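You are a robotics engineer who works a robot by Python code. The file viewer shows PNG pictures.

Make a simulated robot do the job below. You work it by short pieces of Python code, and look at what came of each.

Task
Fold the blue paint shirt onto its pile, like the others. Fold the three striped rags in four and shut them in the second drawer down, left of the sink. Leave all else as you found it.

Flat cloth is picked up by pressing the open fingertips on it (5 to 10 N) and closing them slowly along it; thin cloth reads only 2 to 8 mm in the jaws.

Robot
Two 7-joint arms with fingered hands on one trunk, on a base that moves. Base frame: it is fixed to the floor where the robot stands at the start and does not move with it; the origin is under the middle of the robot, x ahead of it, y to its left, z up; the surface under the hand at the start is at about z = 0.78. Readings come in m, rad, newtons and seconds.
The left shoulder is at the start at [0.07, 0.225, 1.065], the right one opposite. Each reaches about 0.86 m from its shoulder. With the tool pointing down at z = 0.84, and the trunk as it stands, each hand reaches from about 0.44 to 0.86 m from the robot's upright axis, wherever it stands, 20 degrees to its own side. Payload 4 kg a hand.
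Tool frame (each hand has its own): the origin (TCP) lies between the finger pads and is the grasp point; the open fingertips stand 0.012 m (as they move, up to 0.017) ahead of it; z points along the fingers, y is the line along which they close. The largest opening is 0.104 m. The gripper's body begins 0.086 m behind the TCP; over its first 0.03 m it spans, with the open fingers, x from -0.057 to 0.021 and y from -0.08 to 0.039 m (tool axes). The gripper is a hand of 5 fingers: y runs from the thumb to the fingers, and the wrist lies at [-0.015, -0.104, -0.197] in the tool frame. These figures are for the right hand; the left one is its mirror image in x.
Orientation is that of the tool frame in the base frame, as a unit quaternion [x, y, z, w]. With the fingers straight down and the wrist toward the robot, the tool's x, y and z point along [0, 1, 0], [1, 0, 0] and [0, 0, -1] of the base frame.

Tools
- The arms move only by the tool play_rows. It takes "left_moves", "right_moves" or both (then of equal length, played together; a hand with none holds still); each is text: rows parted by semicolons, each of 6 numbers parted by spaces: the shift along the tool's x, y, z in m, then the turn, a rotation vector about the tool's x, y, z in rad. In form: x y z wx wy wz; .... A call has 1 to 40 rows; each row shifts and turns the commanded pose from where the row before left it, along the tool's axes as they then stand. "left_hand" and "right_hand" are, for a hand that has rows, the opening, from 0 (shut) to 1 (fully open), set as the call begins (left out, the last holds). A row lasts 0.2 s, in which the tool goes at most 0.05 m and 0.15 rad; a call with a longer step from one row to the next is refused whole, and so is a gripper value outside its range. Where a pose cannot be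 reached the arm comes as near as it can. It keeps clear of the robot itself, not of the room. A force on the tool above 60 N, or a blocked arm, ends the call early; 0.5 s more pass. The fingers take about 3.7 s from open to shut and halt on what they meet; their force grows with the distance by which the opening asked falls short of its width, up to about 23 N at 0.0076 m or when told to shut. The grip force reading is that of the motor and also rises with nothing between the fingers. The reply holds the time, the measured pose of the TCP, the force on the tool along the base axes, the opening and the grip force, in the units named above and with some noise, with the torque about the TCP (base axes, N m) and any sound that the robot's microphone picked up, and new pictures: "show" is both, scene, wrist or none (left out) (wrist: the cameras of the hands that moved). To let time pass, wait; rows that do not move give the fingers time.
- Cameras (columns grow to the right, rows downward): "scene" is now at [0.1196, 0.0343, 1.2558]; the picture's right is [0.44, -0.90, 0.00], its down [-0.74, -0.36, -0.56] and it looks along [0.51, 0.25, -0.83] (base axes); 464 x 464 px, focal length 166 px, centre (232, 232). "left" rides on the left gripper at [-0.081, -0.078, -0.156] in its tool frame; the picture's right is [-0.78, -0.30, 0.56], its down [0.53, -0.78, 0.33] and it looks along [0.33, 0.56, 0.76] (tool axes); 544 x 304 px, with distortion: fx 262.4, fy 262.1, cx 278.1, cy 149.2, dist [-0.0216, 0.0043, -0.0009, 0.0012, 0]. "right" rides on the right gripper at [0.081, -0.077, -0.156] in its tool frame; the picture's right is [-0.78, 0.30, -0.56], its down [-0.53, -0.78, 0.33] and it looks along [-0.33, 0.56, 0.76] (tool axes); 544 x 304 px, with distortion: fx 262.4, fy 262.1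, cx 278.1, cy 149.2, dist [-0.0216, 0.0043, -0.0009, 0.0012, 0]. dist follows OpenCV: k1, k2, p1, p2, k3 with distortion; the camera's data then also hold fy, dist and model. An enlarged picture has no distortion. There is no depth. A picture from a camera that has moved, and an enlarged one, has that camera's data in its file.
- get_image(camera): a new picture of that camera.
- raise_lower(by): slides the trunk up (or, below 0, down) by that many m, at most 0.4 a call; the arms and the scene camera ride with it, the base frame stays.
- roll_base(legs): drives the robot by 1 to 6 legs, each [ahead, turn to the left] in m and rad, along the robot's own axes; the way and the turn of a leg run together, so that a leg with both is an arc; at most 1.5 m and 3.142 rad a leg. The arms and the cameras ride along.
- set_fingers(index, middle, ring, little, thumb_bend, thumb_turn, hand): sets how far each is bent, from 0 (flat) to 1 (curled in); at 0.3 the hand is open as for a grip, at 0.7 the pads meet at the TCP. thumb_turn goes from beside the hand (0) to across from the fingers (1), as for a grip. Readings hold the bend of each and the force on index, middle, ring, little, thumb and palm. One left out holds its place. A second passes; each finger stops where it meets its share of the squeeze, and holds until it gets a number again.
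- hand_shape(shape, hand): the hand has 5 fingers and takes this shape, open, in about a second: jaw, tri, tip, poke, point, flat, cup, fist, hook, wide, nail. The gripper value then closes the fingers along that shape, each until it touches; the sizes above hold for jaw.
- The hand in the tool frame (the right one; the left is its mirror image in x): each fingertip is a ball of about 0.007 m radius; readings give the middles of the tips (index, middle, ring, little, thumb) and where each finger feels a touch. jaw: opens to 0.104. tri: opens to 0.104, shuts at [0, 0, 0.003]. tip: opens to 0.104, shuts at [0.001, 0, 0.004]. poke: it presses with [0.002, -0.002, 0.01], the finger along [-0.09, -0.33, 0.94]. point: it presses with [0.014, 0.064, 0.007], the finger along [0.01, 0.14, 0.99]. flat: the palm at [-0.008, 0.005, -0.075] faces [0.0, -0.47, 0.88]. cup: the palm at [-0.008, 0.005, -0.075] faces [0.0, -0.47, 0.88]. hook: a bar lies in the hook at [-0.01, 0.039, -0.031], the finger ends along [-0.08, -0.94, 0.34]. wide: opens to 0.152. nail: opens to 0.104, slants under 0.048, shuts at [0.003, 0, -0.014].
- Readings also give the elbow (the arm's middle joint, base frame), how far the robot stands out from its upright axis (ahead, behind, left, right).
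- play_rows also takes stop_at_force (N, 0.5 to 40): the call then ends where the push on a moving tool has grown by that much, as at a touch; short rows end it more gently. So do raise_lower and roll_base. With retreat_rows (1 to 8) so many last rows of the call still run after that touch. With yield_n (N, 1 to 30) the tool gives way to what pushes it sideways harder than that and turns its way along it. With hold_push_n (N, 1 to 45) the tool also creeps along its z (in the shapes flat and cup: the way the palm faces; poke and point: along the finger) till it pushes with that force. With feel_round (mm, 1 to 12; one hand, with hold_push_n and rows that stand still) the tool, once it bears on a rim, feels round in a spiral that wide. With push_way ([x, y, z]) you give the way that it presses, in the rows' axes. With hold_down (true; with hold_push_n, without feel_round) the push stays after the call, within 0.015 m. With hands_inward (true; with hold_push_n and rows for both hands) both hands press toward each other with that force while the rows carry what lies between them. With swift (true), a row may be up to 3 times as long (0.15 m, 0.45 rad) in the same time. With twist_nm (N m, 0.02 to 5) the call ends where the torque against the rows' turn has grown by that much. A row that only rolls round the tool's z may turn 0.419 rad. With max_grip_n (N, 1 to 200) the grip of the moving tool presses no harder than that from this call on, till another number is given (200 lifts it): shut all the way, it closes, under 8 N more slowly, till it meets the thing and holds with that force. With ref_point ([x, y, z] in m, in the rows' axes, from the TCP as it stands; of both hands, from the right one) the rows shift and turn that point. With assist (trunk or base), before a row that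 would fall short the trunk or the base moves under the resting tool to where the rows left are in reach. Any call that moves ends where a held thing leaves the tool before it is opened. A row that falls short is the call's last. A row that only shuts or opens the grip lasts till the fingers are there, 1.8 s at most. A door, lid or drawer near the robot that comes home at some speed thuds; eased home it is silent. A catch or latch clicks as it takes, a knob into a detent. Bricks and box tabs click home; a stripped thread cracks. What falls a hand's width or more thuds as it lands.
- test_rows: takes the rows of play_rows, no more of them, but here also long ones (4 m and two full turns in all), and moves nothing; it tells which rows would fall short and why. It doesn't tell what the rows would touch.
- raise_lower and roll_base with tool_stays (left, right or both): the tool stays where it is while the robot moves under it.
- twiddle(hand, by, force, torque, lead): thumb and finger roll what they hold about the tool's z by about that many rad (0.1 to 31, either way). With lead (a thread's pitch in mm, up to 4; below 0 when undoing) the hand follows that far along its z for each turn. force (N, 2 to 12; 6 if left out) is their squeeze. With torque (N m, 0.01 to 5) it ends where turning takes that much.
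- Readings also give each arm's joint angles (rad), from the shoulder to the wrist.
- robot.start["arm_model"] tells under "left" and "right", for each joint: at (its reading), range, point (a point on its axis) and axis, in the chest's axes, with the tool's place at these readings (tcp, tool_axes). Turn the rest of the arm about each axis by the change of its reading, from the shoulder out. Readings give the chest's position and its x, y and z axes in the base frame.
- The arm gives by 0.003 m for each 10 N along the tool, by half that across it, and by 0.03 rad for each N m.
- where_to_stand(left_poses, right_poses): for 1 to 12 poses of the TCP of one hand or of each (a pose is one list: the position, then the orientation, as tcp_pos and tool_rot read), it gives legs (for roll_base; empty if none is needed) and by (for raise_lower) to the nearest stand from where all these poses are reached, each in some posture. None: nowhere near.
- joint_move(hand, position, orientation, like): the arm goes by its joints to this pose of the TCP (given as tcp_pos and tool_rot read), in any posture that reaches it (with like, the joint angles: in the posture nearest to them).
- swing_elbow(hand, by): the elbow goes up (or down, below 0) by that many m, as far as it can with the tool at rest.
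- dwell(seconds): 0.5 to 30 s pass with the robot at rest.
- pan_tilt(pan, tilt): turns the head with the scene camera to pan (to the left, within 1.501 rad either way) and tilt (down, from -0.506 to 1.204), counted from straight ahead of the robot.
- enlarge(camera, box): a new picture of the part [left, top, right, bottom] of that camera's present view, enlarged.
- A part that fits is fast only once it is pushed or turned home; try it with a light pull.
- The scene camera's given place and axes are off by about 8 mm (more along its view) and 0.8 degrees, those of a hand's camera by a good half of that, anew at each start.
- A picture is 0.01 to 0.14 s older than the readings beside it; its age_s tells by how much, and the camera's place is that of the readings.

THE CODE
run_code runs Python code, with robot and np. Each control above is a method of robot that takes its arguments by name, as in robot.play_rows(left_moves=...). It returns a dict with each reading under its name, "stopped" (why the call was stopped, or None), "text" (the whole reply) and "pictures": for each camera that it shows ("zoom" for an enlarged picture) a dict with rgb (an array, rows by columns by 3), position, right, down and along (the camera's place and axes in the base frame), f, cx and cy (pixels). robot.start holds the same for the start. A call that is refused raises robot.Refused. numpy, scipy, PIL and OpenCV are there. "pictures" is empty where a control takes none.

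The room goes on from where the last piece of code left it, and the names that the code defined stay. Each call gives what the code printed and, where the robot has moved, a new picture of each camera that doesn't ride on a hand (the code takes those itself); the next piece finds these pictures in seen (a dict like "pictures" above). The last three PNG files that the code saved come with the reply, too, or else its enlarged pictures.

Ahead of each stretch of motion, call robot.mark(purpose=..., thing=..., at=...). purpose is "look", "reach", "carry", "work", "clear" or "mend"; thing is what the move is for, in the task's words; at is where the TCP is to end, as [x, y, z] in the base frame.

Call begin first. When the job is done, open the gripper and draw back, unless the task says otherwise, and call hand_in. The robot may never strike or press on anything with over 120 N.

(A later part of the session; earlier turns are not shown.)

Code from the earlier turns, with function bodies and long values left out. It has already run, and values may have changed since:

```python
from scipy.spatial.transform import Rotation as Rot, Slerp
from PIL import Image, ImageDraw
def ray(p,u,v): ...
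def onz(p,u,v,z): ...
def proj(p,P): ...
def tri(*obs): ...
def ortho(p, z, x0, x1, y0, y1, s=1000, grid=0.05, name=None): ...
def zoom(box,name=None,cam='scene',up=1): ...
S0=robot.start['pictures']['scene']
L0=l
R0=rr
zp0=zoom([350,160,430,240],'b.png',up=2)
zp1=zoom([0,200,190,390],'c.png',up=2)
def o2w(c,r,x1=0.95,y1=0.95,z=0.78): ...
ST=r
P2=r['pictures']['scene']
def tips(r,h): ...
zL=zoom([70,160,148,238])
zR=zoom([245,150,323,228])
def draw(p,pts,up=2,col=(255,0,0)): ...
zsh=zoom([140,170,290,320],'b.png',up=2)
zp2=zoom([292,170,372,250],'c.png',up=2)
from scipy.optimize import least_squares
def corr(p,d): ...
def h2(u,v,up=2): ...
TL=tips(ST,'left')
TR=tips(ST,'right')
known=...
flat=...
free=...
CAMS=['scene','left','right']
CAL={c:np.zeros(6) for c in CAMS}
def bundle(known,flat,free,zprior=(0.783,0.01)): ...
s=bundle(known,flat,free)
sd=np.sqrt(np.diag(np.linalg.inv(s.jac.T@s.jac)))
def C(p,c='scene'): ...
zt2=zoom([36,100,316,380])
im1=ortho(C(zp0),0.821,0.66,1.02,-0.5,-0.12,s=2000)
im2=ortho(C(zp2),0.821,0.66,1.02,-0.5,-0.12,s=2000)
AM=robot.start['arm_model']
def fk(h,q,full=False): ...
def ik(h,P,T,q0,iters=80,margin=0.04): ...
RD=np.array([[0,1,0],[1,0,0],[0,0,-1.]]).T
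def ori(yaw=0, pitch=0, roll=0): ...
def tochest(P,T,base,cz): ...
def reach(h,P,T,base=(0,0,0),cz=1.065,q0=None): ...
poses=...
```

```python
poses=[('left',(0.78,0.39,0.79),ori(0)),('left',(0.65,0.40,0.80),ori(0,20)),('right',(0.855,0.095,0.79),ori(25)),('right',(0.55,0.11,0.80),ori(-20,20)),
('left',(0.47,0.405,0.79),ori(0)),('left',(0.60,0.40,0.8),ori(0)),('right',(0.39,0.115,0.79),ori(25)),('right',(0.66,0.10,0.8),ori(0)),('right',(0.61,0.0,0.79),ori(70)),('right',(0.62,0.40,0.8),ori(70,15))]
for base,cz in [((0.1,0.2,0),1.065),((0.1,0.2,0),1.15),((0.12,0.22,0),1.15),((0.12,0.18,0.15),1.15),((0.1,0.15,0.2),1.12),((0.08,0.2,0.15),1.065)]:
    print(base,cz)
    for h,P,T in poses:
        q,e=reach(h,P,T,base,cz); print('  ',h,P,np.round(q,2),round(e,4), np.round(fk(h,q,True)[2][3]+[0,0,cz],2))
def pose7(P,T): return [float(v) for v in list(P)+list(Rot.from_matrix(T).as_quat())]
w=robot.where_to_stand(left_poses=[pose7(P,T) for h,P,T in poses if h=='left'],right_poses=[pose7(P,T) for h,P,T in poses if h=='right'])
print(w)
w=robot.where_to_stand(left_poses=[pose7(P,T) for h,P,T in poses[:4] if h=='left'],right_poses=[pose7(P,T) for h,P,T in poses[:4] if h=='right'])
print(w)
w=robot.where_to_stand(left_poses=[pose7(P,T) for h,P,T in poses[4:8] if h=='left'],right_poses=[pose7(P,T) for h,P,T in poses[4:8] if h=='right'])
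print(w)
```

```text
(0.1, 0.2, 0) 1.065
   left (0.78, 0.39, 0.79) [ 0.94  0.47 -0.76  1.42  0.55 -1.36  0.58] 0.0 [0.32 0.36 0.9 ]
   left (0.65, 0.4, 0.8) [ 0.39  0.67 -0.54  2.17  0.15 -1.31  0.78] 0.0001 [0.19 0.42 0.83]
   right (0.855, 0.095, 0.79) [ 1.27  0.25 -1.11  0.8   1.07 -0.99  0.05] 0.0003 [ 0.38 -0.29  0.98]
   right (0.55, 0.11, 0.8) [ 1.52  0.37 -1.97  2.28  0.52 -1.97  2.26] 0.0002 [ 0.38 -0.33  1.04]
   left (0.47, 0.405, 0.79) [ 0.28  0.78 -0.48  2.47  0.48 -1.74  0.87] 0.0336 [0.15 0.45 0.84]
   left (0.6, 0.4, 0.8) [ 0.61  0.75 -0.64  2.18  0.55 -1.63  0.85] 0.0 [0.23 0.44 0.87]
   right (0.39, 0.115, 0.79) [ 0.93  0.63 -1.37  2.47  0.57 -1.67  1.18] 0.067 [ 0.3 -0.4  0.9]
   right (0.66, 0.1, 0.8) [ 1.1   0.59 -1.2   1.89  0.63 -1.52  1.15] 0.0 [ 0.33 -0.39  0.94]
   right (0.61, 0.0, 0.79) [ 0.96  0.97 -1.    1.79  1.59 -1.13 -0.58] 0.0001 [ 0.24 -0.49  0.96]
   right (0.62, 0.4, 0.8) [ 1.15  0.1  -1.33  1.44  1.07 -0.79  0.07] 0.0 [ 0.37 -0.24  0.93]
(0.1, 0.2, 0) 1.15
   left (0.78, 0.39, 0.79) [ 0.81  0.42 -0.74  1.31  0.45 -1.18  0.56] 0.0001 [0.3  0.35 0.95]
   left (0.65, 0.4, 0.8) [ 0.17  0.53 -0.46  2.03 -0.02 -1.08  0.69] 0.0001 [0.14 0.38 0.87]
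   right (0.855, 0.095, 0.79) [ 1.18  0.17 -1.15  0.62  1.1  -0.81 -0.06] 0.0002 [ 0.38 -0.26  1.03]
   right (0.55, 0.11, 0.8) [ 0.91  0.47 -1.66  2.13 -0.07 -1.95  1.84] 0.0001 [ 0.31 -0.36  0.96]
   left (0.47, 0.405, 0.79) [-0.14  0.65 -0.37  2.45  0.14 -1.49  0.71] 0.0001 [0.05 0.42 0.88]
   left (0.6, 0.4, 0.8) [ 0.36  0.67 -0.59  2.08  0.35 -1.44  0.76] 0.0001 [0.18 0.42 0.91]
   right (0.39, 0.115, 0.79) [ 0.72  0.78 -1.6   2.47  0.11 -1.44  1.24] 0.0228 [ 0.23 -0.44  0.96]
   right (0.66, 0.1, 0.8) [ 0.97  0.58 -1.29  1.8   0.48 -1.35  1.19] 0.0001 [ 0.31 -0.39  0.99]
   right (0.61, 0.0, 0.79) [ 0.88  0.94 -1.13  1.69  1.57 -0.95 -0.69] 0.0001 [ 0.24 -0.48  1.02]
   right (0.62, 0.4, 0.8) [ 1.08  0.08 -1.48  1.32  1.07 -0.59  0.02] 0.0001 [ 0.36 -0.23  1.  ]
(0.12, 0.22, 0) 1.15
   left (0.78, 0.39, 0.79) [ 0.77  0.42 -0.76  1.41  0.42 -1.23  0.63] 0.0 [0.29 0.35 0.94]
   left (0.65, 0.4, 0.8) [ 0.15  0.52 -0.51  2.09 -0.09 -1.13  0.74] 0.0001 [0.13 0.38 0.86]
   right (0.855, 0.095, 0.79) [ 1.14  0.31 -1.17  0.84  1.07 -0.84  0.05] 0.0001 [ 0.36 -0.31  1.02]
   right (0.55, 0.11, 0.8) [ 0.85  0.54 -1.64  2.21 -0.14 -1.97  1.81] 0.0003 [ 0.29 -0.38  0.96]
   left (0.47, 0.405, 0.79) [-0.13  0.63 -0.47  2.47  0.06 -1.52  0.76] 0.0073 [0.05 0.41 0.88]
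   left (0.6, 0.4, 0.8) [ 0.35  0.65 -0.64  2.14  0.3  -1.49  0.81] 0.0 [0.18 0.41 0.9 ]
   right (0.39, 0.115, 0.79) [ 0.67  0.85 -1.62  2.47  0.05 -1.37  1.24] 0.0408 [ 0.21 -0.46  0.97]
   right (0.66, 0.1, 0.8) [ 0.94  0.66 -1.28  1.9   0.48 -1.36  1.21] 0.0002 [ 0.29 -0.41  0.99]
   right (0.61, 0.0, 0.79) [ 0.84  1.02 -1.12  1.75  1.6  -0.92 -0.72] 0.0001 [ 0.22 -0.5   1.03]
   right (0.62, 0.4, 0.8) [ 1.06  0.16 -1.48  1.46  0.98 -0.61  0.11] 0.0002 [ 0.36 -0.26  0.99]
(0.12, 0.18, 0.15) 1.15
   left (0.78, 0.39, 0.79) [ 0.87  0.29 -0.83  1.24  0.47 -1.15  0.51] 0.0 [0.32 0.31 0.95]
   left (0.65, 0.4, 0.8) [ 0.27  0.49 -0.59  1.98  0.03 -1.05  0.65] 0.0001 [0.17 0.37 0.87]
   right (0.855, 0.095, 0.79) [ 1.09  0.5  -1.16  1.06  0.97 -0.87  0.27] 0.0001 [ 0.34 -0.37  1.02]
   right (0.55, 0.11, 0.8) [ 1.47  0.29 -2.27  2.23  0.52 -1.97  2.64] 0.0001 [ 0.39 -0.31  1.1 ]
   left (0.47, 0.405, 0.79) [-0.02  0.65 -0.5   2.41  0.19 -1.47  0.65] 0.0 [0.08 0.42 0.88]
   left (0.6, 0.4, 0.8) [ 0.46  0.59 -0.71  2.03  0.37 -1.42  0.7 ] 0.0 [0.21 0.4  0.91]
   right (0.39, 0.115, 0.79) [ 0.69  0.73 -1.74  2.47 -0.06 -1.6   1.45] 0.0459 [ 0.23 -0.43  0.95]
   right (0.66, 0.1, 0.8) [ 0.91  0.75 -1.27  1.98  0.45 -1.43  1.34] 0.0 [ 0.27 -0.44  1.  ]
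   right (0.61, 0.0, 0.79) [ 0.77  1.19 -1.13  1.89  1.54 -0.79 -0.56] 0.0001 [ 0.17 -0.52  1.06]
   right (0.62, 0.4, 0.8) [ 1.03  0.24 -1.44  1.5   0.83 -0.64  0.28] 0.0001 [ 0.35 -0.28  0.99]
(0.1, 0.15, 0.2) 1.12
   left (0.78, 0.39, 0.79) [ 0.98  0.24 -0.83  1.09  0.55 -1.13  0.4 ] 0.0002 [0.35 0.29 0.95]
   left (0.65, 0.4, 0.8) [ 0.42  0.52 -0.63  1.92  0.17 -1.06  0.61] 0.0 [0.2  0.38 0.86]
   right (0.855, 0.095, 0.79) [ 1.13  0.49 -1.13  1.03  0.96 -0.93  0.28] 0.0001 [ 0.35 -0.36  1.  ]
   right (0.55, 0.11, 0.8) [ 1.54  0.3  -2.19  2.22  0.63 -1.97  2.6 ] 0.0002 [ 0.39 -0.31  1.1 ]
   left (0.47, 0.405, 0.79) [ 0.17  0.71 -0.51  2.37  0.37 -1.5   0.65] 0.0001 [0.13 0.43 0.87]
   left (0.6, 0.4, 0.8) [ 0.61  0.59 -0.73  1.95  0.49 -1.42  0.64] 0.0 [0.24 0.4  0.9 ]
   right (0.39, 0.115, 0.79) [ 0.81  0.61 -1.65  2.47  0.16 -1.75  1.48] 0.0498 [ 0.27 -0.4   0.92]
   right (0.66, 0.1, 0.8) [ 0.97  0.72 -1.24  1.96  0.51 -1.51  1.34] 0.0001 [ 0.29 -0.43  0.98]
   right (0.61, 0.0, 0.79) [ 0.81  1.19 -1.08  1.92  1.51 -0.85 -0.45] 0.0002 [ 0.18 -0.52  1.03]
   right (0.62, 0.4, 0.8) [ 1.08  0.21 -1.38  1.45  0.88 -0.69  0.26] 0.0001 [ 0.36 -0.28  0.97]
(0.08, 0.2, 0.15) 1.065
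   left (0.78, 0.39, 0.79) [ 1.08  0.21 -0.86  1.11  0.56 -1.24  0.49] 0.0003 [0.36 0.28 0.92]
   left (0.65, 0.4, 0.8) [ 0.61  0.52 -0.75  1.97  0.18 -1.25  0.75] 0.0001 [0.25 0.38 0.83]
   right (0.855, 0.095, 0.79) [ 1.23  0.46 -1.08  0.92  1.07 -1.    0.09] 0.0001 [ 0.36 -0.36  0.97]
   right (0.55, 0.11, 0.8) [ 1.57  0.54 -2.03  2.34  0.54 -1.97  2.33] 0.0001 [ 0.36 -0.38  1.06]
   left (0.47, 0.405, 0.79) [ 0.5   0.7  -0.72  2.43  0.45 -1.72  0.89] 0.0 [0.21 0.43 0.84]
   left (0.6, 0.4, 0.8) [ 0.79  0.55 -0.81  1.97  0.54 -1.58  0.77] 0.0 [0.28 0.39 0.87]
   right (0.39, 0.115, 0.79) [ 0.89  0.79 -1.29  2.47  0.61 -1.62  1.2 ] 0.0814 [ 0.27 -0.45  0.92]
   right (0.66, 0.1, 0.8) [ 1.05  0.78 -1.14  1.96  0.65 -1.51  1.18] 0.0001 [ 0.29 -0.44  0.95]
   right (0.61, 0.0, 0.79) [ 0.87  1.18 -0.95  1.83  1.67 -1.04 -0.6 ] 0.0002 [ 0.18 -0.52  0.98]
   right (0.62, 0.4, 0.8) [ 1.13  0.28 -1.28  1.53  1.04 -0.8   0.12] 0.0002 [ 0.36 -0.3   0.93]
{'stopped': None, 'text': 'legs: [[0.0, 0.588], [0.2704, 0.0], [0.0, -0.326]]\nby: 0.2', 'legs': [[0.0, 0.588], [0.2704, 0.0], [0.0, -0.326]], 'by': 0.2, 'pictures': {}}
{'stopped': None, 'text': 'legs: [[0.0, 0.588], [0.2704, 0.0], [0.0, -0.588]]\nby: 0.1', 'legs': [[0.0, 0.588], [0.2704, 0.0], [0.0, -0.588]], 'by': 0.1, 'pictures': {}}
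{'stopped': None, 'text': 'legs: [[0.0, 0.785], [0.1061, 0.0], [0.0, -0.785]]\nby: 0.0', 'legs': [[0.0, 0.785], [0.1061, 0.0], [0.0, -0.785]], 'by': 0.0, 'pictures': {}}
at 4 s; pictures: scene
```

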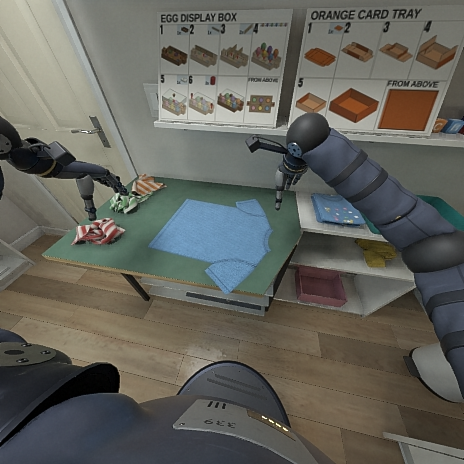

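```python
from scipy.interpolate import PchipInterpolator, CubicSpline
def pose(h,r=None):
    r=r or ST
    return np.array(r[h+'_tcp_pos'],float),Rot.from_quat(r[h+'_tool_rot']).as_matrix()
def upd(r):
    global ST
    ST=r; return r
def brief(r=None,hands=('left','right')):
    r=r or ST
    print('t',r['clock'],'stopped:',r['stopped'],'| base',r['robot x, y, heading'],'chest',r['chest position'])
    for h in hands:
        P,T=pose(h,r)
        print(' ',h,P,'z',np.round(T[:,2],2),'y',np.round(T[:,1],2),'F',r[h+'_force'],'w',r[h+'_gripper_width'],'g',r[h+'_gripper_force'],'ff',r[h+'_finger forces'],'q',np.round(r[h+'_joint angles'],2),'elb',r[h+'_elbow'])
    extra=[l for l in r['text'].split('\n') if not any(l.startswith(k) for k in ('left_','right_','clock','trunk travel','robot x','stands out','chest ','head pan'))]
    if extra: print('  >>',extra)
def dense(start,wps,m=400):
    # smooth curve through the waypoints; the parameter is the waypoint index
    Ps=np.array([start[0]]+[np.array(w[0],float) for w in wps]);Ts=[start[1]]
    for w in wps: Ts.append(Ts[-1] if w[1] is None else w[1])
    return Ps,Slerp(np.arange(len(Ps)),Rot.from_matrix(np.array(Ts)))
def plan(L=None,R=None,v=0.04,w=0.12,ease=True,starts=None,nmin=1):
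    W={h:x for h,x in (('left',L),('right',R)) if x is not None}
    K=len(list(W.values())[0]); assert all(len(x)==K for x in W.values())
    D={h:dense(starts[h] if starts else pose(h),W[h]) for h in W}
    seg=np.zeros(K)
    for h,(Ps,sl) in D.items():
        Rs=sl(np.arange(K+1))
        seg=np.maximum(seg,np.maximum(np.linalg.norm(np.diff(Ps,axis=0),axis=1)/v,(Rs[:-1].inv()*Rs[1:]).magnitude()/w))
    tk=np.r_[0,np.cumsum(np.maximum(seg,1e-3))]
    t=np.linspace(0,tk[-1],1500);cost=np.zeros(len(t)-1);F={}
    for h,(Ps,sl) in D.items():
        fp=PchipInterpolator(tk,Ps,axis=0);F[h]=(fp,sl)
        Rs=sl(np.interp(t,tk,np.arange(K+1)))
        cost=np.maximum(cost,np.maximum(np.linalg.norm(np.diff(fp(t),axis=0),axis=1)/v,(Rs[:-1].inv()*Rs[1:]).magnitude()/w))
    c=np.r_[0,np.cumsum(cost+1e-9)]
    n=max(nmin,int(np.ceil(c[-1]+(1.3 if ease and c[-1]>1.5 else 0))))
    wt=np.ones(n)
    if ease and n>=3: wt[0]=0.5;wt[-1]=0.35; 
    if ease and n>=6: wt[-2]=0.85
    sN=np.r_[0,np.cumsum(wt)]/wt.sum()*c[-1]
    ts=np.interp(sN,c,t)
    return {h:[(fp(x),sl(min(K,np.interp(x,tk,np.arange(K+1)))).as_matrix()) for x in ts] for h,(fp,sl) in F.items()}
def rows(seq):
    out=[]
    for (P0,T0),(P1,T1) in zip(seq[:-1],seq[1:]):
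        out.append(' '.join('%.5f'%x for x in np.r_[T0.T@(P1-P0),Rot.from_matrix(T0.T@T1).as_rotvec()]))
    return out
def test(pl):
    n=len(list(pl.values())[0])-1
    k=1 if n<=40 else int(np.ceil(n/39))
    r=robot.test_rows(**{h+'_moves':'; '.join(rows(s if k==1 else s[:-1:k]+[s[-1]])) for h,s in pl.items()})
    print(n,'rows; test:',r['text']); return r
def play(pl,lh=None,rh=None,still=0,**kw):
    RW={h:rows(s)+['0 0 0 0 0 0']*still for h,s in pl.items()}
    n=len(list(RW.values())[0])
    for i in range(0,n,40):
        a={h+'_moves':'; '.join(x[i:i+40]) for h,x in RW.items()}
        if i==0:
            if lh is not None:a['left_hand']=float(lh)
            if rh is not None:a['right_hand']=float(rh)
        r=upd(robot.play_rows(**a,**kw))
        if r['stopped']: break
    return r
def hold(hands,n,lh=None,rh=None,**kw):
    return play({h:[pose(h)] for h in hands},lh,rh,still=n,**kw)
def sim(pl,base=None,cz=None,verbose=True):
    # follow the plan with my own arm model
    if base is None:
        cp=ST['chest position'];ax=np.array(ST['chest axes']);base=(cp[0],cp[1],np.arctan2(ax[0][1],ax[0][0]))
    cz=cz or ST['chest position'][2]
    for h,s in pl.items():
        q=np.array(ST[h+'_joint angles']);es=[];ez=[]
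        for P,T in s:
            q,e=reach(h,P,T,base,cz,q);es.append(e);ez.append(fk(h,q,True)[2][3][2]+cz)
        if verbose: print(h,'max err %.4f at %d/%d'%(max(es),np.argmax(es),len(s)-1),'elbow zmin %.2f'%min(ez),'q end',np.round(q,2))
print('left unit on the floor',onz(C(P2),68/2,527/2,0),onz(C(P2),0,583/2,0),'bin',onz(C(P2),830/2,750/2,0),'counter corner',onz(C(P2),768/2,868/2,0.86))
poses=[('left',(0.78,0.39,0.79),ori(0)),('left',(0.65,0.40,0.81),ori(0,20)),('right',(0.855,0.08,0.79),ori(0)),('right',(0.55,0.10,0.81),ori(0,20)),
('left',(0.47,0.405,0.79),ori(0)),('left',(0.60,0.40,0.8),ori(0)),('right',(0.40,0.105,0.79),ori(10)),('right',(0.66,0.10,0.8),ori(0)),('right',(0.61,0.0,0.79),ori(70)),('right',(0.62,0.40,0.8),ori(70,15))]
for base,cz in [((0.1,0.17,0.0),1.20),((0.11,0.17,0.08),1.20),((0.12,0.18,0.05),1.22)]:
    print(base,cz)
    for h,P,T in poses:
        q,e=reach(h,P,T,base,cz); print('  ',h,P,np.round(q,2),round(e,4), np.round(fk(h,q,True)[2][3]+[0,0,cz],2))
```

```text
left unit on the floor [0.5381 1.9217 0.    ] [0.2748 1.9091 0.    ] bin [ 0.48  -1.017  0.   ] counter corner [ 0.1567 -0.2297  0.86  ]
(0.1, 0.17, 0.0) 1.2
   left (0.78, 0.39, 0.79) [ 0.73  0.42 -0.68  1.21  0.44 -1.05  0.48] 0.0001 [0.29 0.35 0.98]
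   left (0.65, 0.4, 0.81) [ 0.06  0.48 -0.33  1.93  0.   -0.92  0.57] 0.0001 [0.11 0.37 0.91]
   right (0.855, 0.08, 0.79) [ 1.14  0.04 -1.23  0.51  0.7  -0.78  0.64] 0.0003 [ 0.37 -0.22  1.07]
   right (0.55, 0.1, 0.81) [ 0.79  0.59 -1.64  2.11 -0.24 -1.53  1.64] 0.0 [ 0.27 -0.39  1.  ]
   left (0.47, 0.405, 0.79) [-0.33  0.52 -0.18  2.33  0.13 -1.27  0.5 ] 0.0003 [-0.01  0.39  0.92]
   left (0.6, 0.4, 0.8) [ 0.2   0.63 -0.46  1.98  0.3  -1.29  0.63] 0.0 [0.14 0.41 0.94]
   right (0.4, 0.105, 0.79) [ 0.7   0.64 -1.72  2.37 -0.04 -1.62  1.55] 0.0001 [ 0.25 -0.41  0.99]
   right (0.66, 0.1, 0.8) [ 0.93  0.48 -1.36  1.68  0.39 -1.28  1.25] 0.0002 [ 0.31 -0.36  1.02]
   right (0.61, 0.0, 0.79) [ 0.87  0.85 -1.23  1.61  1.51 -0.83 -0.68] 0.0001 [ 0.25 -0.46  1.05]
   right (0.62, 0.4, 0.8) [ 1.07 -0.04 -1.6   1.11  1.15 -0.44 -0.04] 0.0002 [ 0.36 -0.19  1.04]
(0.11, 0.17, 0.08) 1.2
   left (0.78, 0.39, 0.79) [ 0.77  0.34 -0.75  1.17  0.43 -1.04  0.47] 0.0 [0.3  0.32 0.98]
   left (0.65, 0.4, 0.81) [ 0.13  0.46 -0.44  1.91 -0.   -0.92  0.58] 0.0001 [0.13 0.36 0.91]
   right (0.855, 0.08, 0.79) [ 1.08  0.26 -1.23  0.82  0.63 -0.89  0.8 ] 0.0002 [ 0.36 -0.29  1.05]
   right (0.55, 0.1, 0.81) [ 0.77  0.67 -1.66  2.18 -0.28 -1.6   1.7 ] 0.0001 [ 0.26 -0.41  1.  ]
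   left (0.47, 0.405, 0.79) [-0.25  0.55 -0.3   2.31  0.13 -1.28  0.52] 0.0 [0.02 0.39 0.92]
   left (0.6, 0.4, 0.8) [ 0.28  0.59 -0.57  1.96  0.3  -1.29  0.63] 0.0002 [0.16 0.4  0.94]
   right (0.4, 0.105, 0.79) [ 0.67  0.69 -1.76  2.42 -0.1  -1.68  1.63] 0.0 [ 0.23 -0.42  0.99]
   right (0.66, 0.1, 0.8) [ 0.89  0.6  -1.34  1.79  0.37 -1.32  1.32] 0.0 [ 0.29 -0.39  1.02]
   right (0.61, 0.0, 0.79) [ 0.81  0.99 -1.23  1.72  1.5  -0.76 -0.63] 0.0001 [ 0.22 -0.49  1.07]
   right (0.62, 0.4, 0.8) [ 1.04  0.08 -1.56  1.25  0.95 -0.47  0.16] 0.0002 [ 0.36 -0.23  1.03]
(0.12, 0.18, 0.05) 1.22
   left (0.78, 0.39, 0.79) [ 0.71  0.36 -0.73  1.21  0.39 -1.03  0.51] 0.0003 [0.28 0.33 0.99]
   left (0.65, 0.4, 0.81) [ 0.04  0.43 -0.39  1.91 -0.07 -0.88  0.58] 0.0002 [0.1  0.35 0.92]
   right (0.855, 0.08, 0.79) [ 1.05  0.23 -1.25  0.79  0.62 -0.84  0.8 ] 0.0001 [ 0.36 -0.28  1.06]
   right (0.55, 0.1, 0.81) [ 0.73  0.67 -1.68  2.14 -0.33 -1.55  1.71] 0.0002 [ 0.25 -0.41  1.02]
   left (0.47, 0.405, 0.79) [-0.35  0.48 -0.26  2.3   0.05 -1.22  0.48] 0.0 [-0.01  0.37  0.94]
   left (0.6, 0.4, 0.8) [ 0.18  0.57 -0.53  1.97  0.23 -1.26  0.63] 0.0002 [0.14 0.4  0.95]
   right (0.4, 0.105, 0.79) [ 0.63  0.7  -1.78  2.37 -0.16 -1.61  1.62] 0.0 [ 0.22 -0.42  1.  ]
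   right (0.66, 0.1, 0.8) [ 0.86  0.58 -1.37  1.77  0.33 -1.28  1.32] 0.0 [ 0.29 -0.39  1.04]
   right (0.61, 0.0, 0.79) [ 0.8   0.97 -1.27  1.69  1.51 -0.73 -0.68] 0.0002 [ 0.22 -0.49  1.08]
   right (0.62, 0.4, 0.8) [ 1.03  0.07 -1.62  1.23  0.94 -0.42  0.17] 0.0001 [ 0.35 -0.23  1.05]
at 4 s; pictures: none, as the robot has not moved
```

```python
robot.mark(purpose='reach',thing='blue paint shirt',at=[0.72,0.19,1.12])
upd(robot.roll_base(legs=[[0,0.997],[0.2025,0],[0,-0.937]])); brief()
if not ST['stopped']:
    upd(robot.raise_lower(by=0.135)); brief()
    robot.mark(purpose='look',thing='blue paint shirt',at=ST['right_tcp_pos'])
    upd(robot.pan_tilt(pan=0.0,tilt=0.92))
def view(x0,x1,y0,y1,z=0.779,name='a.png',s=None,grid=0.05,raw=None):
    p=robot.get_image(camera='scene')['pictures']['scene']
    uv=proj(C(p),[[x,y,z] for x in (x0,x1) for y in (y0,y1)])
    lo=uv.min(0);hi=uv.max(0);c=(lo+hi)/2;hw=min(232,max(39,(hi-lo).max()/2+2))
    c=np.clip(c,hw,464-hw)
    zz=zoom([c[0]-hw,c[1]-hw,c[0]+hw,c[1]+hw],raw,up=2)
    s=s or min(4000,int(1000/max(x1-x0,y1-y0)))
    ortho(C(zz),z,x0,x1,y0,y1,s=s,name=name,grid=grid)
    return zz
v1=view(0.3,0.95,-0.15,0.55)
```

```text
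t 10.7 stopped: None | base [0.1083, 0.1708, 0.066] chest [0.1074, 0.1714, 1.0647]
  left [0.5055 0.6345 0.9984] z [ 0. -0. -1.] y [1.   0.07 0.  ] F [-0.3, -0.9, -0.1] w 0.1037 g 0.1 ff [0.0, 0.1, 0.0, 0.1, 0.0, 0.0] q [ 0.32  1.26  0.38  2.06  1.32 -1.74  0.36] elb [0.189, 0.719, 0.981]
  right [0.7175 0.1939 0.9824] z [ 0. -0. -1.] y [ 1.    0.07 -0.  ] F [-0.1, -0.6, 2.3] w 0.1037 g 0.1 ff [0.1, 0.1, 0.0, 0.1, 0.0, 0.1] q [ 1.48  0.25 -1.08  1.53  0.84 -1.74  1.03] elb [0.519, -0.092, 1.045]
t 12.9 stopped: None | base [0.1083, 0.1708, 0.068] chest [0.1055, 0.1709, 1.2015]
  left [0.5035 0.6345 1.1337] z [ 0.  0. -1.] y [1.   0.07 0.  ] F [-2.1, -0.8, 0.5] w 0.1037 g 0.1 ff [0.0, 0.0, 0.0, 0.0, 0.0, 0.0] q [ 0.31  1.25  0.39  2.06  1.32 -1.74  0.36] elb [0.188, 0.718, 1.116]
  right [0.7142 0.1942 1.1191] z [ 0. -0. -1.] y [1.   0.07 0.  ] F [-6.4, -0.5, 4.1] w 0.1027 g 0.0 ff [0.0, 7.8, 0.0, 0.0, 0.0, 0.0] q [ 1.48  0.25 -1.08  1.54  0.83 -1.75  1.03] elb [0.519, -0.091, 1.18]
at 14 s; pictures: scene, a.png
```

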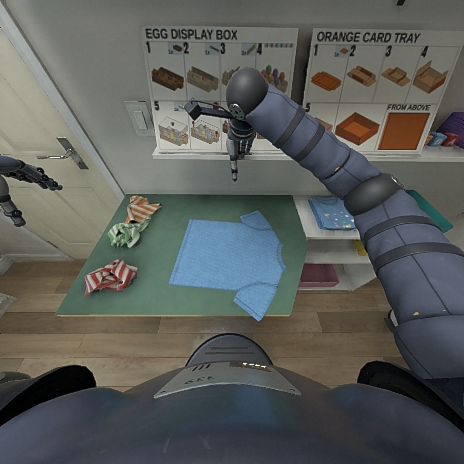

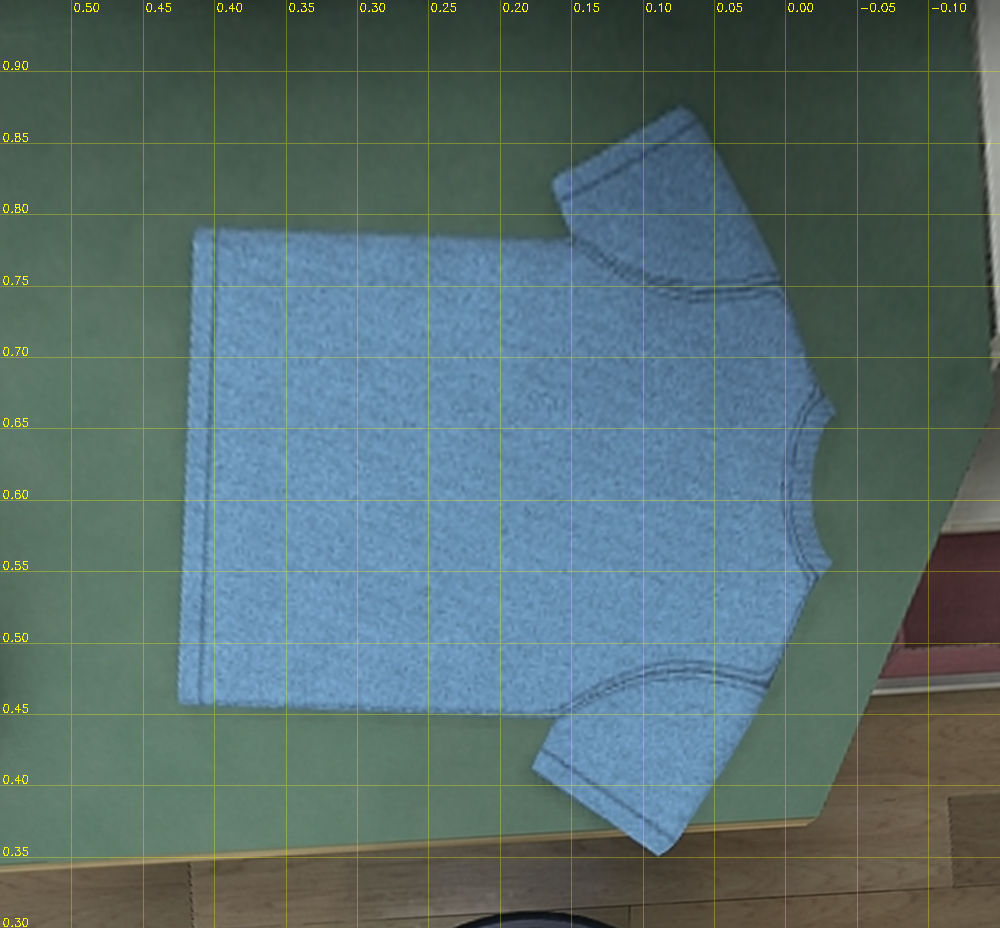

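```python
brief()
P3=robot.get_image(camera='scene')['pictures']['scene']
za=zoom([140,100,300,260],'a.png',up=2)
def hc(h,name=None,up=2):
    p=robot.get_image(camera=h)['pictures'][h]
    if name: Image.fromarray(p['rgb']).resize((544*up,304*up),Image.LANCZOS).save(name)
    return C(p,h)
rp=hc('right','b.png')
print('shelf corner',tri((C(S0),590/3,197/3),(C(P2),308/2,243/2),(C(P3),152,153.5)))
print(tips(ST,'right'))
```

```text
t 14.1 stopped: None | base [0.1083, 0.1708, 0.068] chest [0.1054, 0.1708, 1.2014]
  left [0.5034 0.6346 1.1343] z [ 0.  0. -1.] y [1.   0.07 0.  ] F [-1.8, -0.7, 0.3] w 0.1037 g 0.1 ff [0.0, 0.2, 0.0, 0.1, 0.0, 0.0] q [ 0.31  1.25  0.39  2.06  1.32 -1.74  0.36] elb [0.188, 0.718, 1.116]
  right [0.7138 0.1944 1.1196] z [ 0.01 -0.   -1.  ] y [1.   0.07 0.01] F [-7.2, -0.3, 4.2] w 0.1039 g 0.1 ff [0.0, 8.4, 0.0, 0.0, 0.1, 0.0] q [ 1.48  0.25 -1.08  1.54  0.83 -1.75  1.04] elb [0.519, -0.091, 1.18]
shelf corner (array([0.7765, 0.4747, 1.1161]), [0.002, 0.0019, 0.0004])
[[0.7719 0.2044 1.1172]
 [0.7734 0.187  1.116 ]
 [0.7756 0.1706 1.1203]
 [0.7735 0.1553 1.1388]
 [0.6552 0.1903 1.1166]]
at 14 s; pictures: a.png, b.png
```

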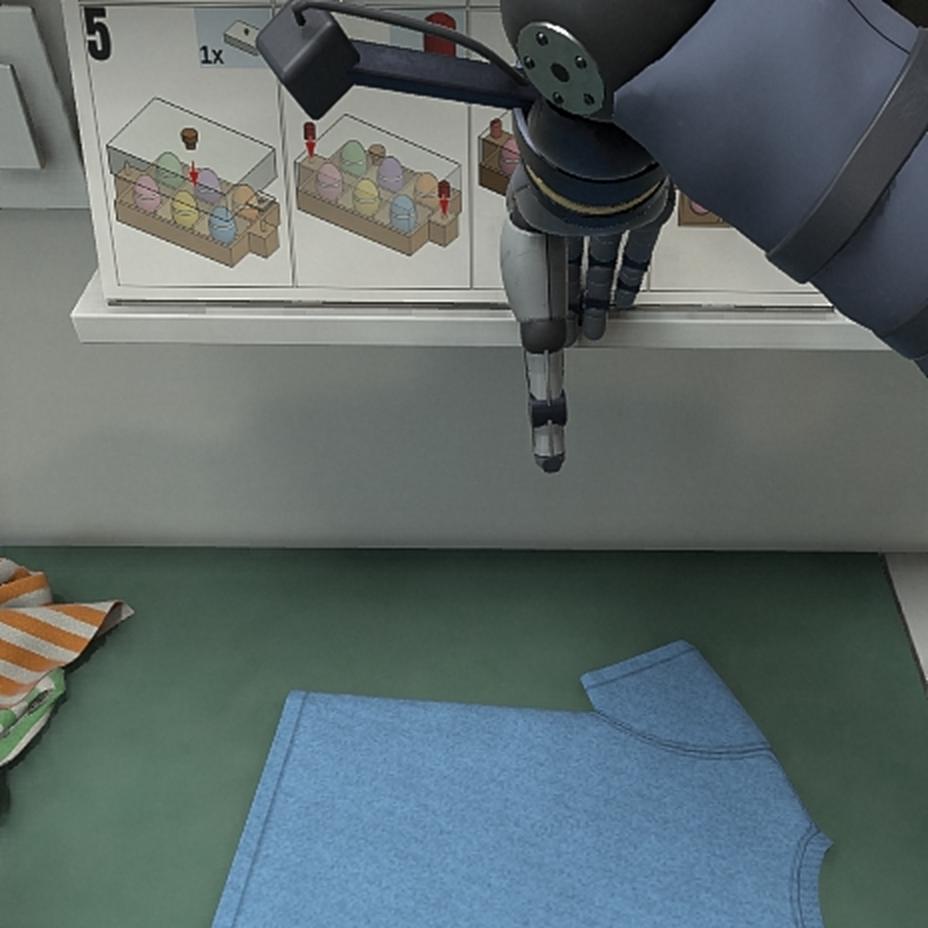

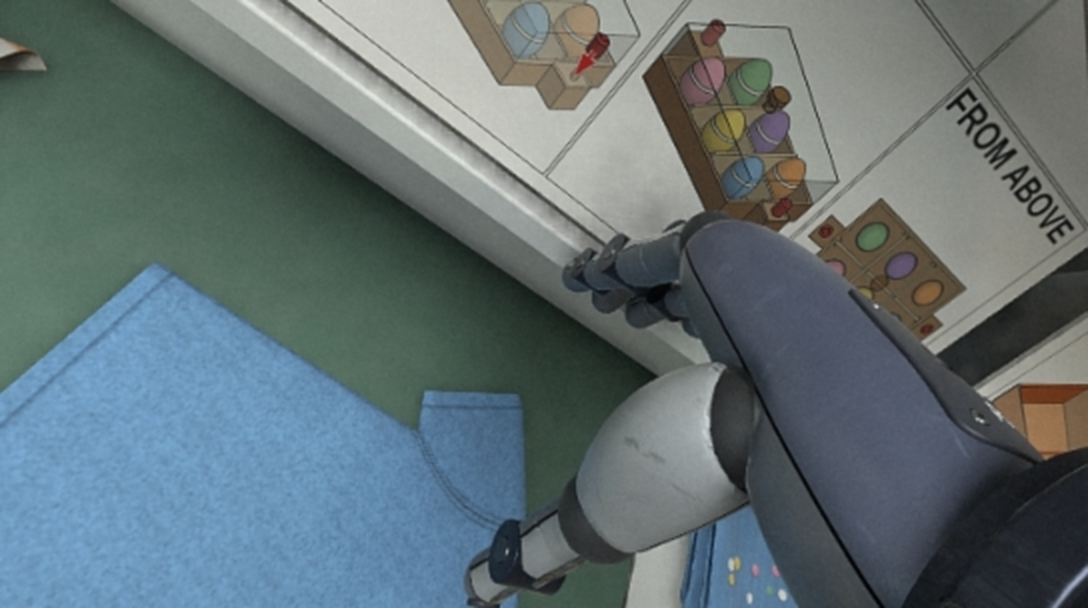

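```python
robot.mark(purpose='mend',thing='right hand off the wall shelf',at=[0.655,0.19,1.115])
P,T=pose('right')
play(plan(R=[(P+[-0.06,-0.004,-0.003],T)],v=0.03),rh=0.4); brief(hands=['right'])
ZT=0.777
def hand_spheres(h,P,T,w=0.104):
    m=1 if h=='right' else -1
    o=w/2+0.007
    S=[((0.006,o,0.004),.008),((-0.028,o,0.001),.008),((-0.043,o,-0.018),.008),((0,-o,0.004),.009),((0.006,o*.5+.03,-0.035),.014),((-0.04,o*.5+.03,-0.04),.014),
       ((0.0,0.025,-0.09),.024),((-0.04,0.025,-0.09),.022),((0,-0.055,-0.06),.02),((-0.015,-0.03,-0.115),.042),((-0.015,-0.07,-0.155),.045),((-0.015,-0.104,-0.197),.06),((0.085,-0.085,-0.168),.035)]
    return [(P+T@(np.array(c)*[m,1,1]),r) for c,r in S]
def wallx(y): return 1.003-0.056*y
def room(c,r):
    d={}
    d['wall']=wallx(c[1])-c[0]-r
    dx=(wallx(c[1])-0.208)-c[0];dz=1.098-c[2];dy=c[1]-0.49
    v=np.array([dx,dz,dy]); d['shelf']=(np.linalg.norm(np.maximum(v,0)) if v.max()>0 else v.max())-r
    v=np.array([wallx(c[1])-0.63-c[0],c[2]-ZT,c[1]-0.81,-0.9-c[1]]); d['table']=(np.linalg.norm(np.maximum(v,0)) if v.max()>0 else v.max())-r
    return d
def basepose():
    cp=ST['chest position'];ax=np.array(ST['chest axes']);return (cp[0],cp[1],np.arctan2(ax[0][1],ax[0][0]))
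def sim(pl,base=None,cz=None,w=0.06):
    base=base or basepose();cz=cz or ST['chest position'][2]
    Rz=Rot.from_euler('z',base[2]).as_matrix();o=np.array([base[0],base[1],cz]);SP={}
    for h,s in pl.items():
        q=np.array(ST[h+'_joint angles']);es=[];mn={};SP[h]=[]
        for i,(P,T) in enumerate(s):
            q,e=reach(h,P,T,base,cz,q);es.append(e)
            pts=fk(h,q,True)[2]@Rz.T+o
            arm=[(pts[3]+(pts[5]-pts[3])*a,0.058) for a in (0,.33,.66)]
            hs=hand_spheres(h,P,T,w);SP[h].append(hs+arm)
            for j,(c,r) in enumerate(hs+arm):
                for k,d in room(c,r).items():
                    if k=='table' and j<4: k='tips'
                    if k not in mn or d<mn[k][0]: mn[k]=(round(float(d),3),i,j)
        print(h,'err %.4f at %d/%d'%(max(es),np.argmax(es),len(s)-1),mn,'q end',np.round(q,2))
    for h in ('left','right'):
        if h not in SP: SP[h]=[hand_spheres(h,*pose(h),w)]*len(list(SP.values())[0])
    best=min((np.linalg.norm(c1-c2)-r1-r2,i,j,k) for i,(a,b) in enumerate(zip(SP['left'],SP['right'])) for j,(c1,r1) in enumerate(a) for k,(c2,r2) in enumerate(b))
    print('hands apart %.3f at row %d (%d,%d)'%best)
pl=plan(L=[((0.60,0.52,0.98),ori(0)),((0.735,0.41,0.86),ori(-2)),((0.767,0.388,0.808),ori(-2))],
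        R=[((0.69,0.15,0.96),ori(2)),((0.80,0.095,0.85),ori(0)),((0.847,0.078,0.808),ori(0))],v=0.045)
sim(pl);test(pl)
```

```text
t 15.4 stopped: None | base [0.1083, 0.1708, 0.068] chest [0.1076, 0.1712, 1.1988]
  right [0.6581 0.19   1.1148] z [ 0. -0. -1.] y [1.   0.07 0.  ] F [1.0, -1.0, 2.3] w 0.0444 g 5.1 ff [0.1, 0.0, 0.1, 0.0, 0.0, 0.0] q [ 1.52  0.32 -1.16  1.77  0.94 -1.81  1.22] elb [0.516, -0.115, 1.191]
  >> ["right joints allow a turn about the tool's z of: [1.92, -2.618]"]
left err 0.0002 at 4/13 {'wall': (0.148, 13, 5), 'shelf': (0.081, 12, 11), 'tips': (0.018, 13, 3), 'table': (0.052, 13, 4)} q end [ 0.74  0.37 -0.7   1.28  0.44 -1.11  0.44]
right err 0.0003 at 11/13 {'wall': (0.089, 13, 4), 'shelf': (0.042, 12, 11), 'tips': (0.018, 13, 3), 'table': (0.052, 13, 4)} q end [ 1.14  0.3  -1.35  0.9   0.71 -0.91  0.87]
hands apart 0.092 at row 11 (12,12)
13 rows; test: every row is in reach
left fingertips at the last pose, as now bent (base frame): [[0.824, 0.379, 0.804], [0.826, 0.396, 0.803], [0.827, 0.413, 0.807], [0.825, 0.428, 0.826], [0.707, 0.389, 0.806]]
right fingertips at the last pose, as now bent (base frame): [[0.874, 0.084, 0.804], [0.876, 0.067, 0.804], [0.875, 0.051, 0.808], [0.877, 0.035, 0.819], [0.817, 0.078, 0.805]]
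at 15 s; pictures: scene
```

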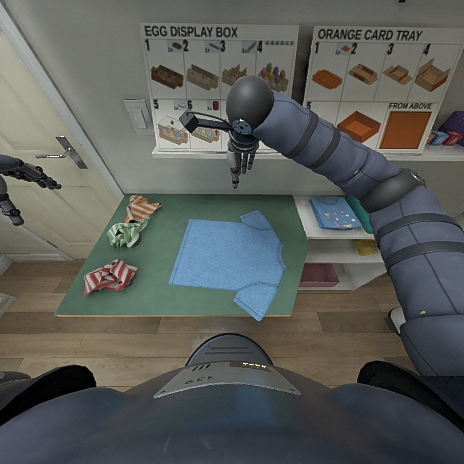

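```python
robot.mark(purpose='reach',thing='blue paint shirt',at=[0.767,0.388,0.808])
play(pl,lh=0.4,rh=0.4); brief()
print(ST['left_fingertips'],ST['right_fingertips'])
def both(name='b.png'):
    a=hc('left');b=hc('right')
    Image.fromarray(np.vstack([a['rgb'],b['rgb']])).resize((1088,1216),Image.LANCZOS).save(name);return a,b
a,b=both()
v=view(0.6,0.95,-0.02,0.48,name='a.png',raw='c.png')
```

```text
t 18.5 stopped: None | base [0.1083, 0.1708, 0.068] chest [0.1075, 0.1708, 1.1996]
  left [0.766  0.3866 0.8073] z [-0. -0. -1.] y [ 1.   -0.04 -0.  ] F [-1.5, -1.7, 1.7] w 0.0403 g 0.0 ff [0.0, 0.0, 0.1, 0.0, 0.0, 0.1] q [ 0.73  0.36 -0.68  1.28  0.43 -1.12  0.42] elb [0.375, 0.52, 0.977]
  right [0.8462 0.0786 0.8075] z [-0.  0. -1.] y [ 1. -0. -0.] F [0.0, -0.5, 1.6] w 0.0432 g 0.1 ff [0.0, 0.0, 0.0, 0.0, 0.1, 0.0] q [ 1.13  0.29 -1.32  0.89  0.7  -0.92  0.85] elb [0.49, -0.106, 1.067]
  >> ["left joints allow a turn about the tool's z of: [1.222, -1.571]", "right joints allow a turn about the tool's z of: [0.873, -0.873]"]
[[-0.0059, 0.028, 0.0039], [0.011, 0.0285, 0.0039], [0.0268, 0.0289, 0.0001], [0.0434, 0.0298, -0.0117], [-0.0001, -0.029, 0.0027]] [[0.0055, 0.0283, 0.0038], [-0.0116, 0.028, 0.0038], [-0.0275, 0.0279, -0.0004], [-0.0427, 0.0305, -0.0123], [0.0002, -0.0286, 0.0018]]
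at 18 s; pictures: scene, b.png, c.png, a.png
```

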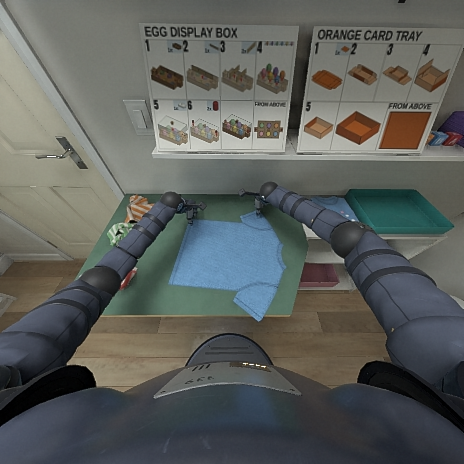

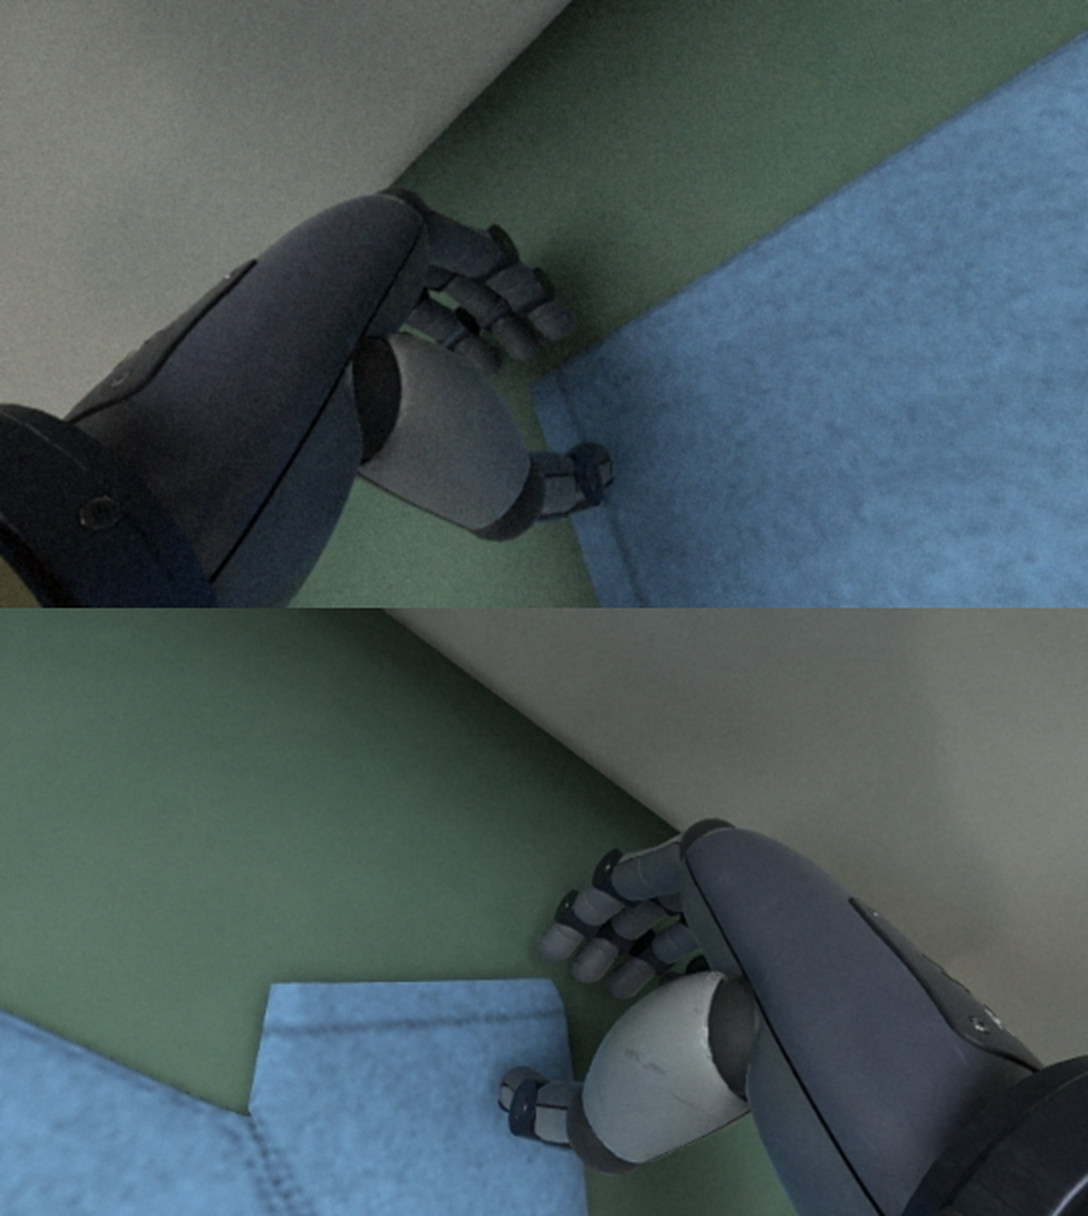

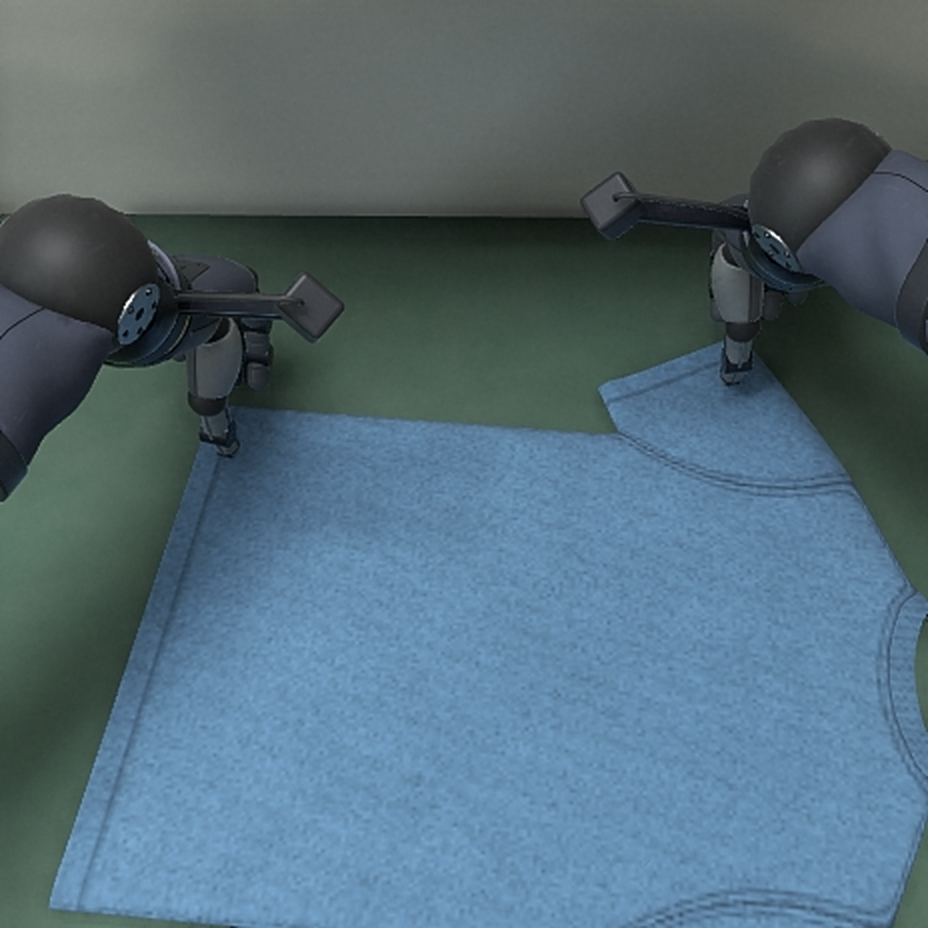

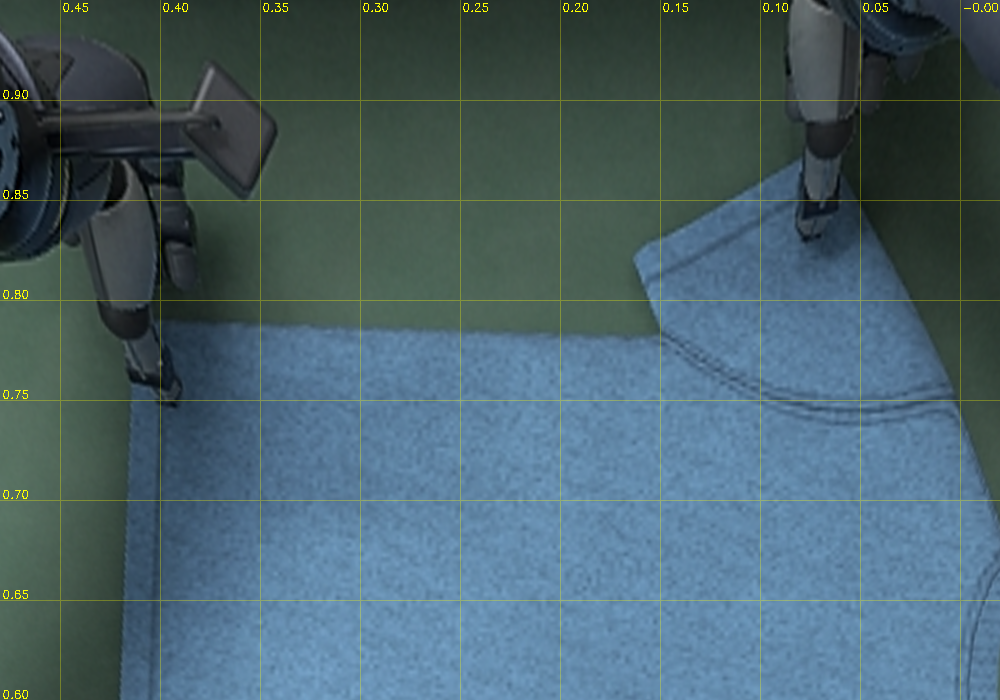

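```python
print('hem corner by left cam',onz(a,533/2,380/2,0.78),'sleeve tip by right cam',onz(b,555/2,(980-608)/2,0.78))
pl=plan(L=[((0.766,0.387,0.796),ori(-2))],R=[((0.845,0.0786,0.796),ori(0))],v=0.006)
play(pl,still=4,hold_push_n=7); brief()
print(ST['left_fingertips'],ST['right_fingertips'])
print(ST['text'])
a,b=both()
```

```text
hem corner by left cam [0.7914 0.4102 0.78  ] sleeve tip by right cam [0.8733 0.0675 0.78  ]
t 20.3 stopped: None | base [0.1083, 0.1708, 0.068] chest [0.1063, 0.1708, 1.1996]
  left [0.766  0.3875 0.793 ] z [-0. -0. -1.] y [ 1.   -0.04 -0.  ] F [-0.2, 0.4, 6.3] w 0.0418 g 0.0 ff [0.0, 0.0, 0.0, 0.0, 0.0, 0.0] q [ 0.72  0.35 -0.68  1.25  0.42 -1.08  0.42] elb [0.373, 0.517, 0.973]
  right [0.8448 0.0789 0.7936] z [-0.  0. -1.] y [ 1. -0. -0.] F [2.3, -0.5, 7.5] w 0.0408 g 0.0 ff [0.1, 0.0, 0.0, 0.1, 0.0, 0.2] q [ 1.11  0.27 -1.32  0.86  0.68 -0.88  0.85] elb [0.488, -0.101, 1.061]
  >> ["left joints allow a turn about the tool's z of: [1.222, -1.571]", "right joints allow a turn about the tool's z of: [0.873, -0.873]"]
[[-0.0059, 0.028, 0.0039], [0.011, 0.0285, 0.0039], [0.0268, 0.0289, 0.0001], [0.0434, 0.0298, -0.0117], [0.0003, -0.0282, 0.0029]] [[0.0055, 0.0283, 0.0038], [-0.0116, 0.028, 0.0038], [-0.0275, 0.0279, -0.0004], [-0.0427, 0.0305, -0.0123], [-0.0006, -0.0271, 0.0034]]
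clock: 20.3
left_tcp_pos: [0.766, 0.3875, 0.793]
left_tool_rot: [0.72, 0.694, -0.001, 0.0]
left_force: [-0.2, 0.4, 6.3]
left_mean force: [-0.08, -0.1, 4.84]
left_wrist_torque: [0.19, 0.29, 0.15]
left_gripper_width: 0.0418
left_gripper_force: 0.0
left_shape: jaw
left_bend: [0.54, 0.54, 0.54, 0.54, 0.53, 1.0]
left_finger forces: [0.0, 0.0, 0.0, 0.0, 0.0, 0.0]
left_fingertips: [[-0.0059, 0.028, 0.0039], [0.011, 0.0285, 0.0039], [0.0268, 0.0289, 0.0001], [0.0434, 0.0298, -0.0117], [0.0003, -0.0282, 0.0029]]
left_joint angles: [0.717, 0.353, -0.681, 1.246, 0.422, -1.077, 0.417]
left_elbow: [0.373, 0.517, 0.973]
right_tcp_pos: [0.8448, 0.0789, 0.7936]
right_tool_rot: [0.708, 0.706, -0.001, -0.002]
right_force: [2.3, -0.5, 7.5]
right_mean force: [2.55, -0.33, 6.18]
right_wrist_torque: [-0.06, 0.52, 0.18]
right_gripper_width: 0.0408
right_gripper_force: 0.0
right_shape: jaw
right_bend: [0.54, 0.54, 0.54, 0.54, 0.55, 1.0]
right_finger forces: [0.1, 0.0, 0.0, 0.1, 0.0, 0.2]
right_fingertips: [[0.0055, 0.0283, 0.0038], [-0.0116, 0.028, 0.0038], [-0.0275, 0.0279, -0.0004], [-0.0427, 0.0305, -0.0123], [-0.0006, -0.0271, 0.0034]]
right_joint angles: [1.112, 0.274, -1.325, 0.857, 0.684, -0.885, 0.852]
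right_elbow: [0.488, -0.101, 1.061]
left joints allow a turn about the tool's z of: [1.222, -1.571]
right joints allow a turn about the tool's z of: [0.873, -0.873]
trunk travel left (down, up): [-0.695, 0.245]
robot x, y, heading: [0.1083, 0.1708, 0.068]
stands out: [0.79, 0.27, 0.41, 0.37]
chest position: [0.1063, 0.1708, 1.1996]
chest axes: [[0.9978, 0.066, 0.001], [-0.066, 0.9978, -0.0001], [-0.001, 0.0, 1.0]]
head pan, tilt: [-0.002, 0.92]
at 20 s; pictures: scene, b.png
```

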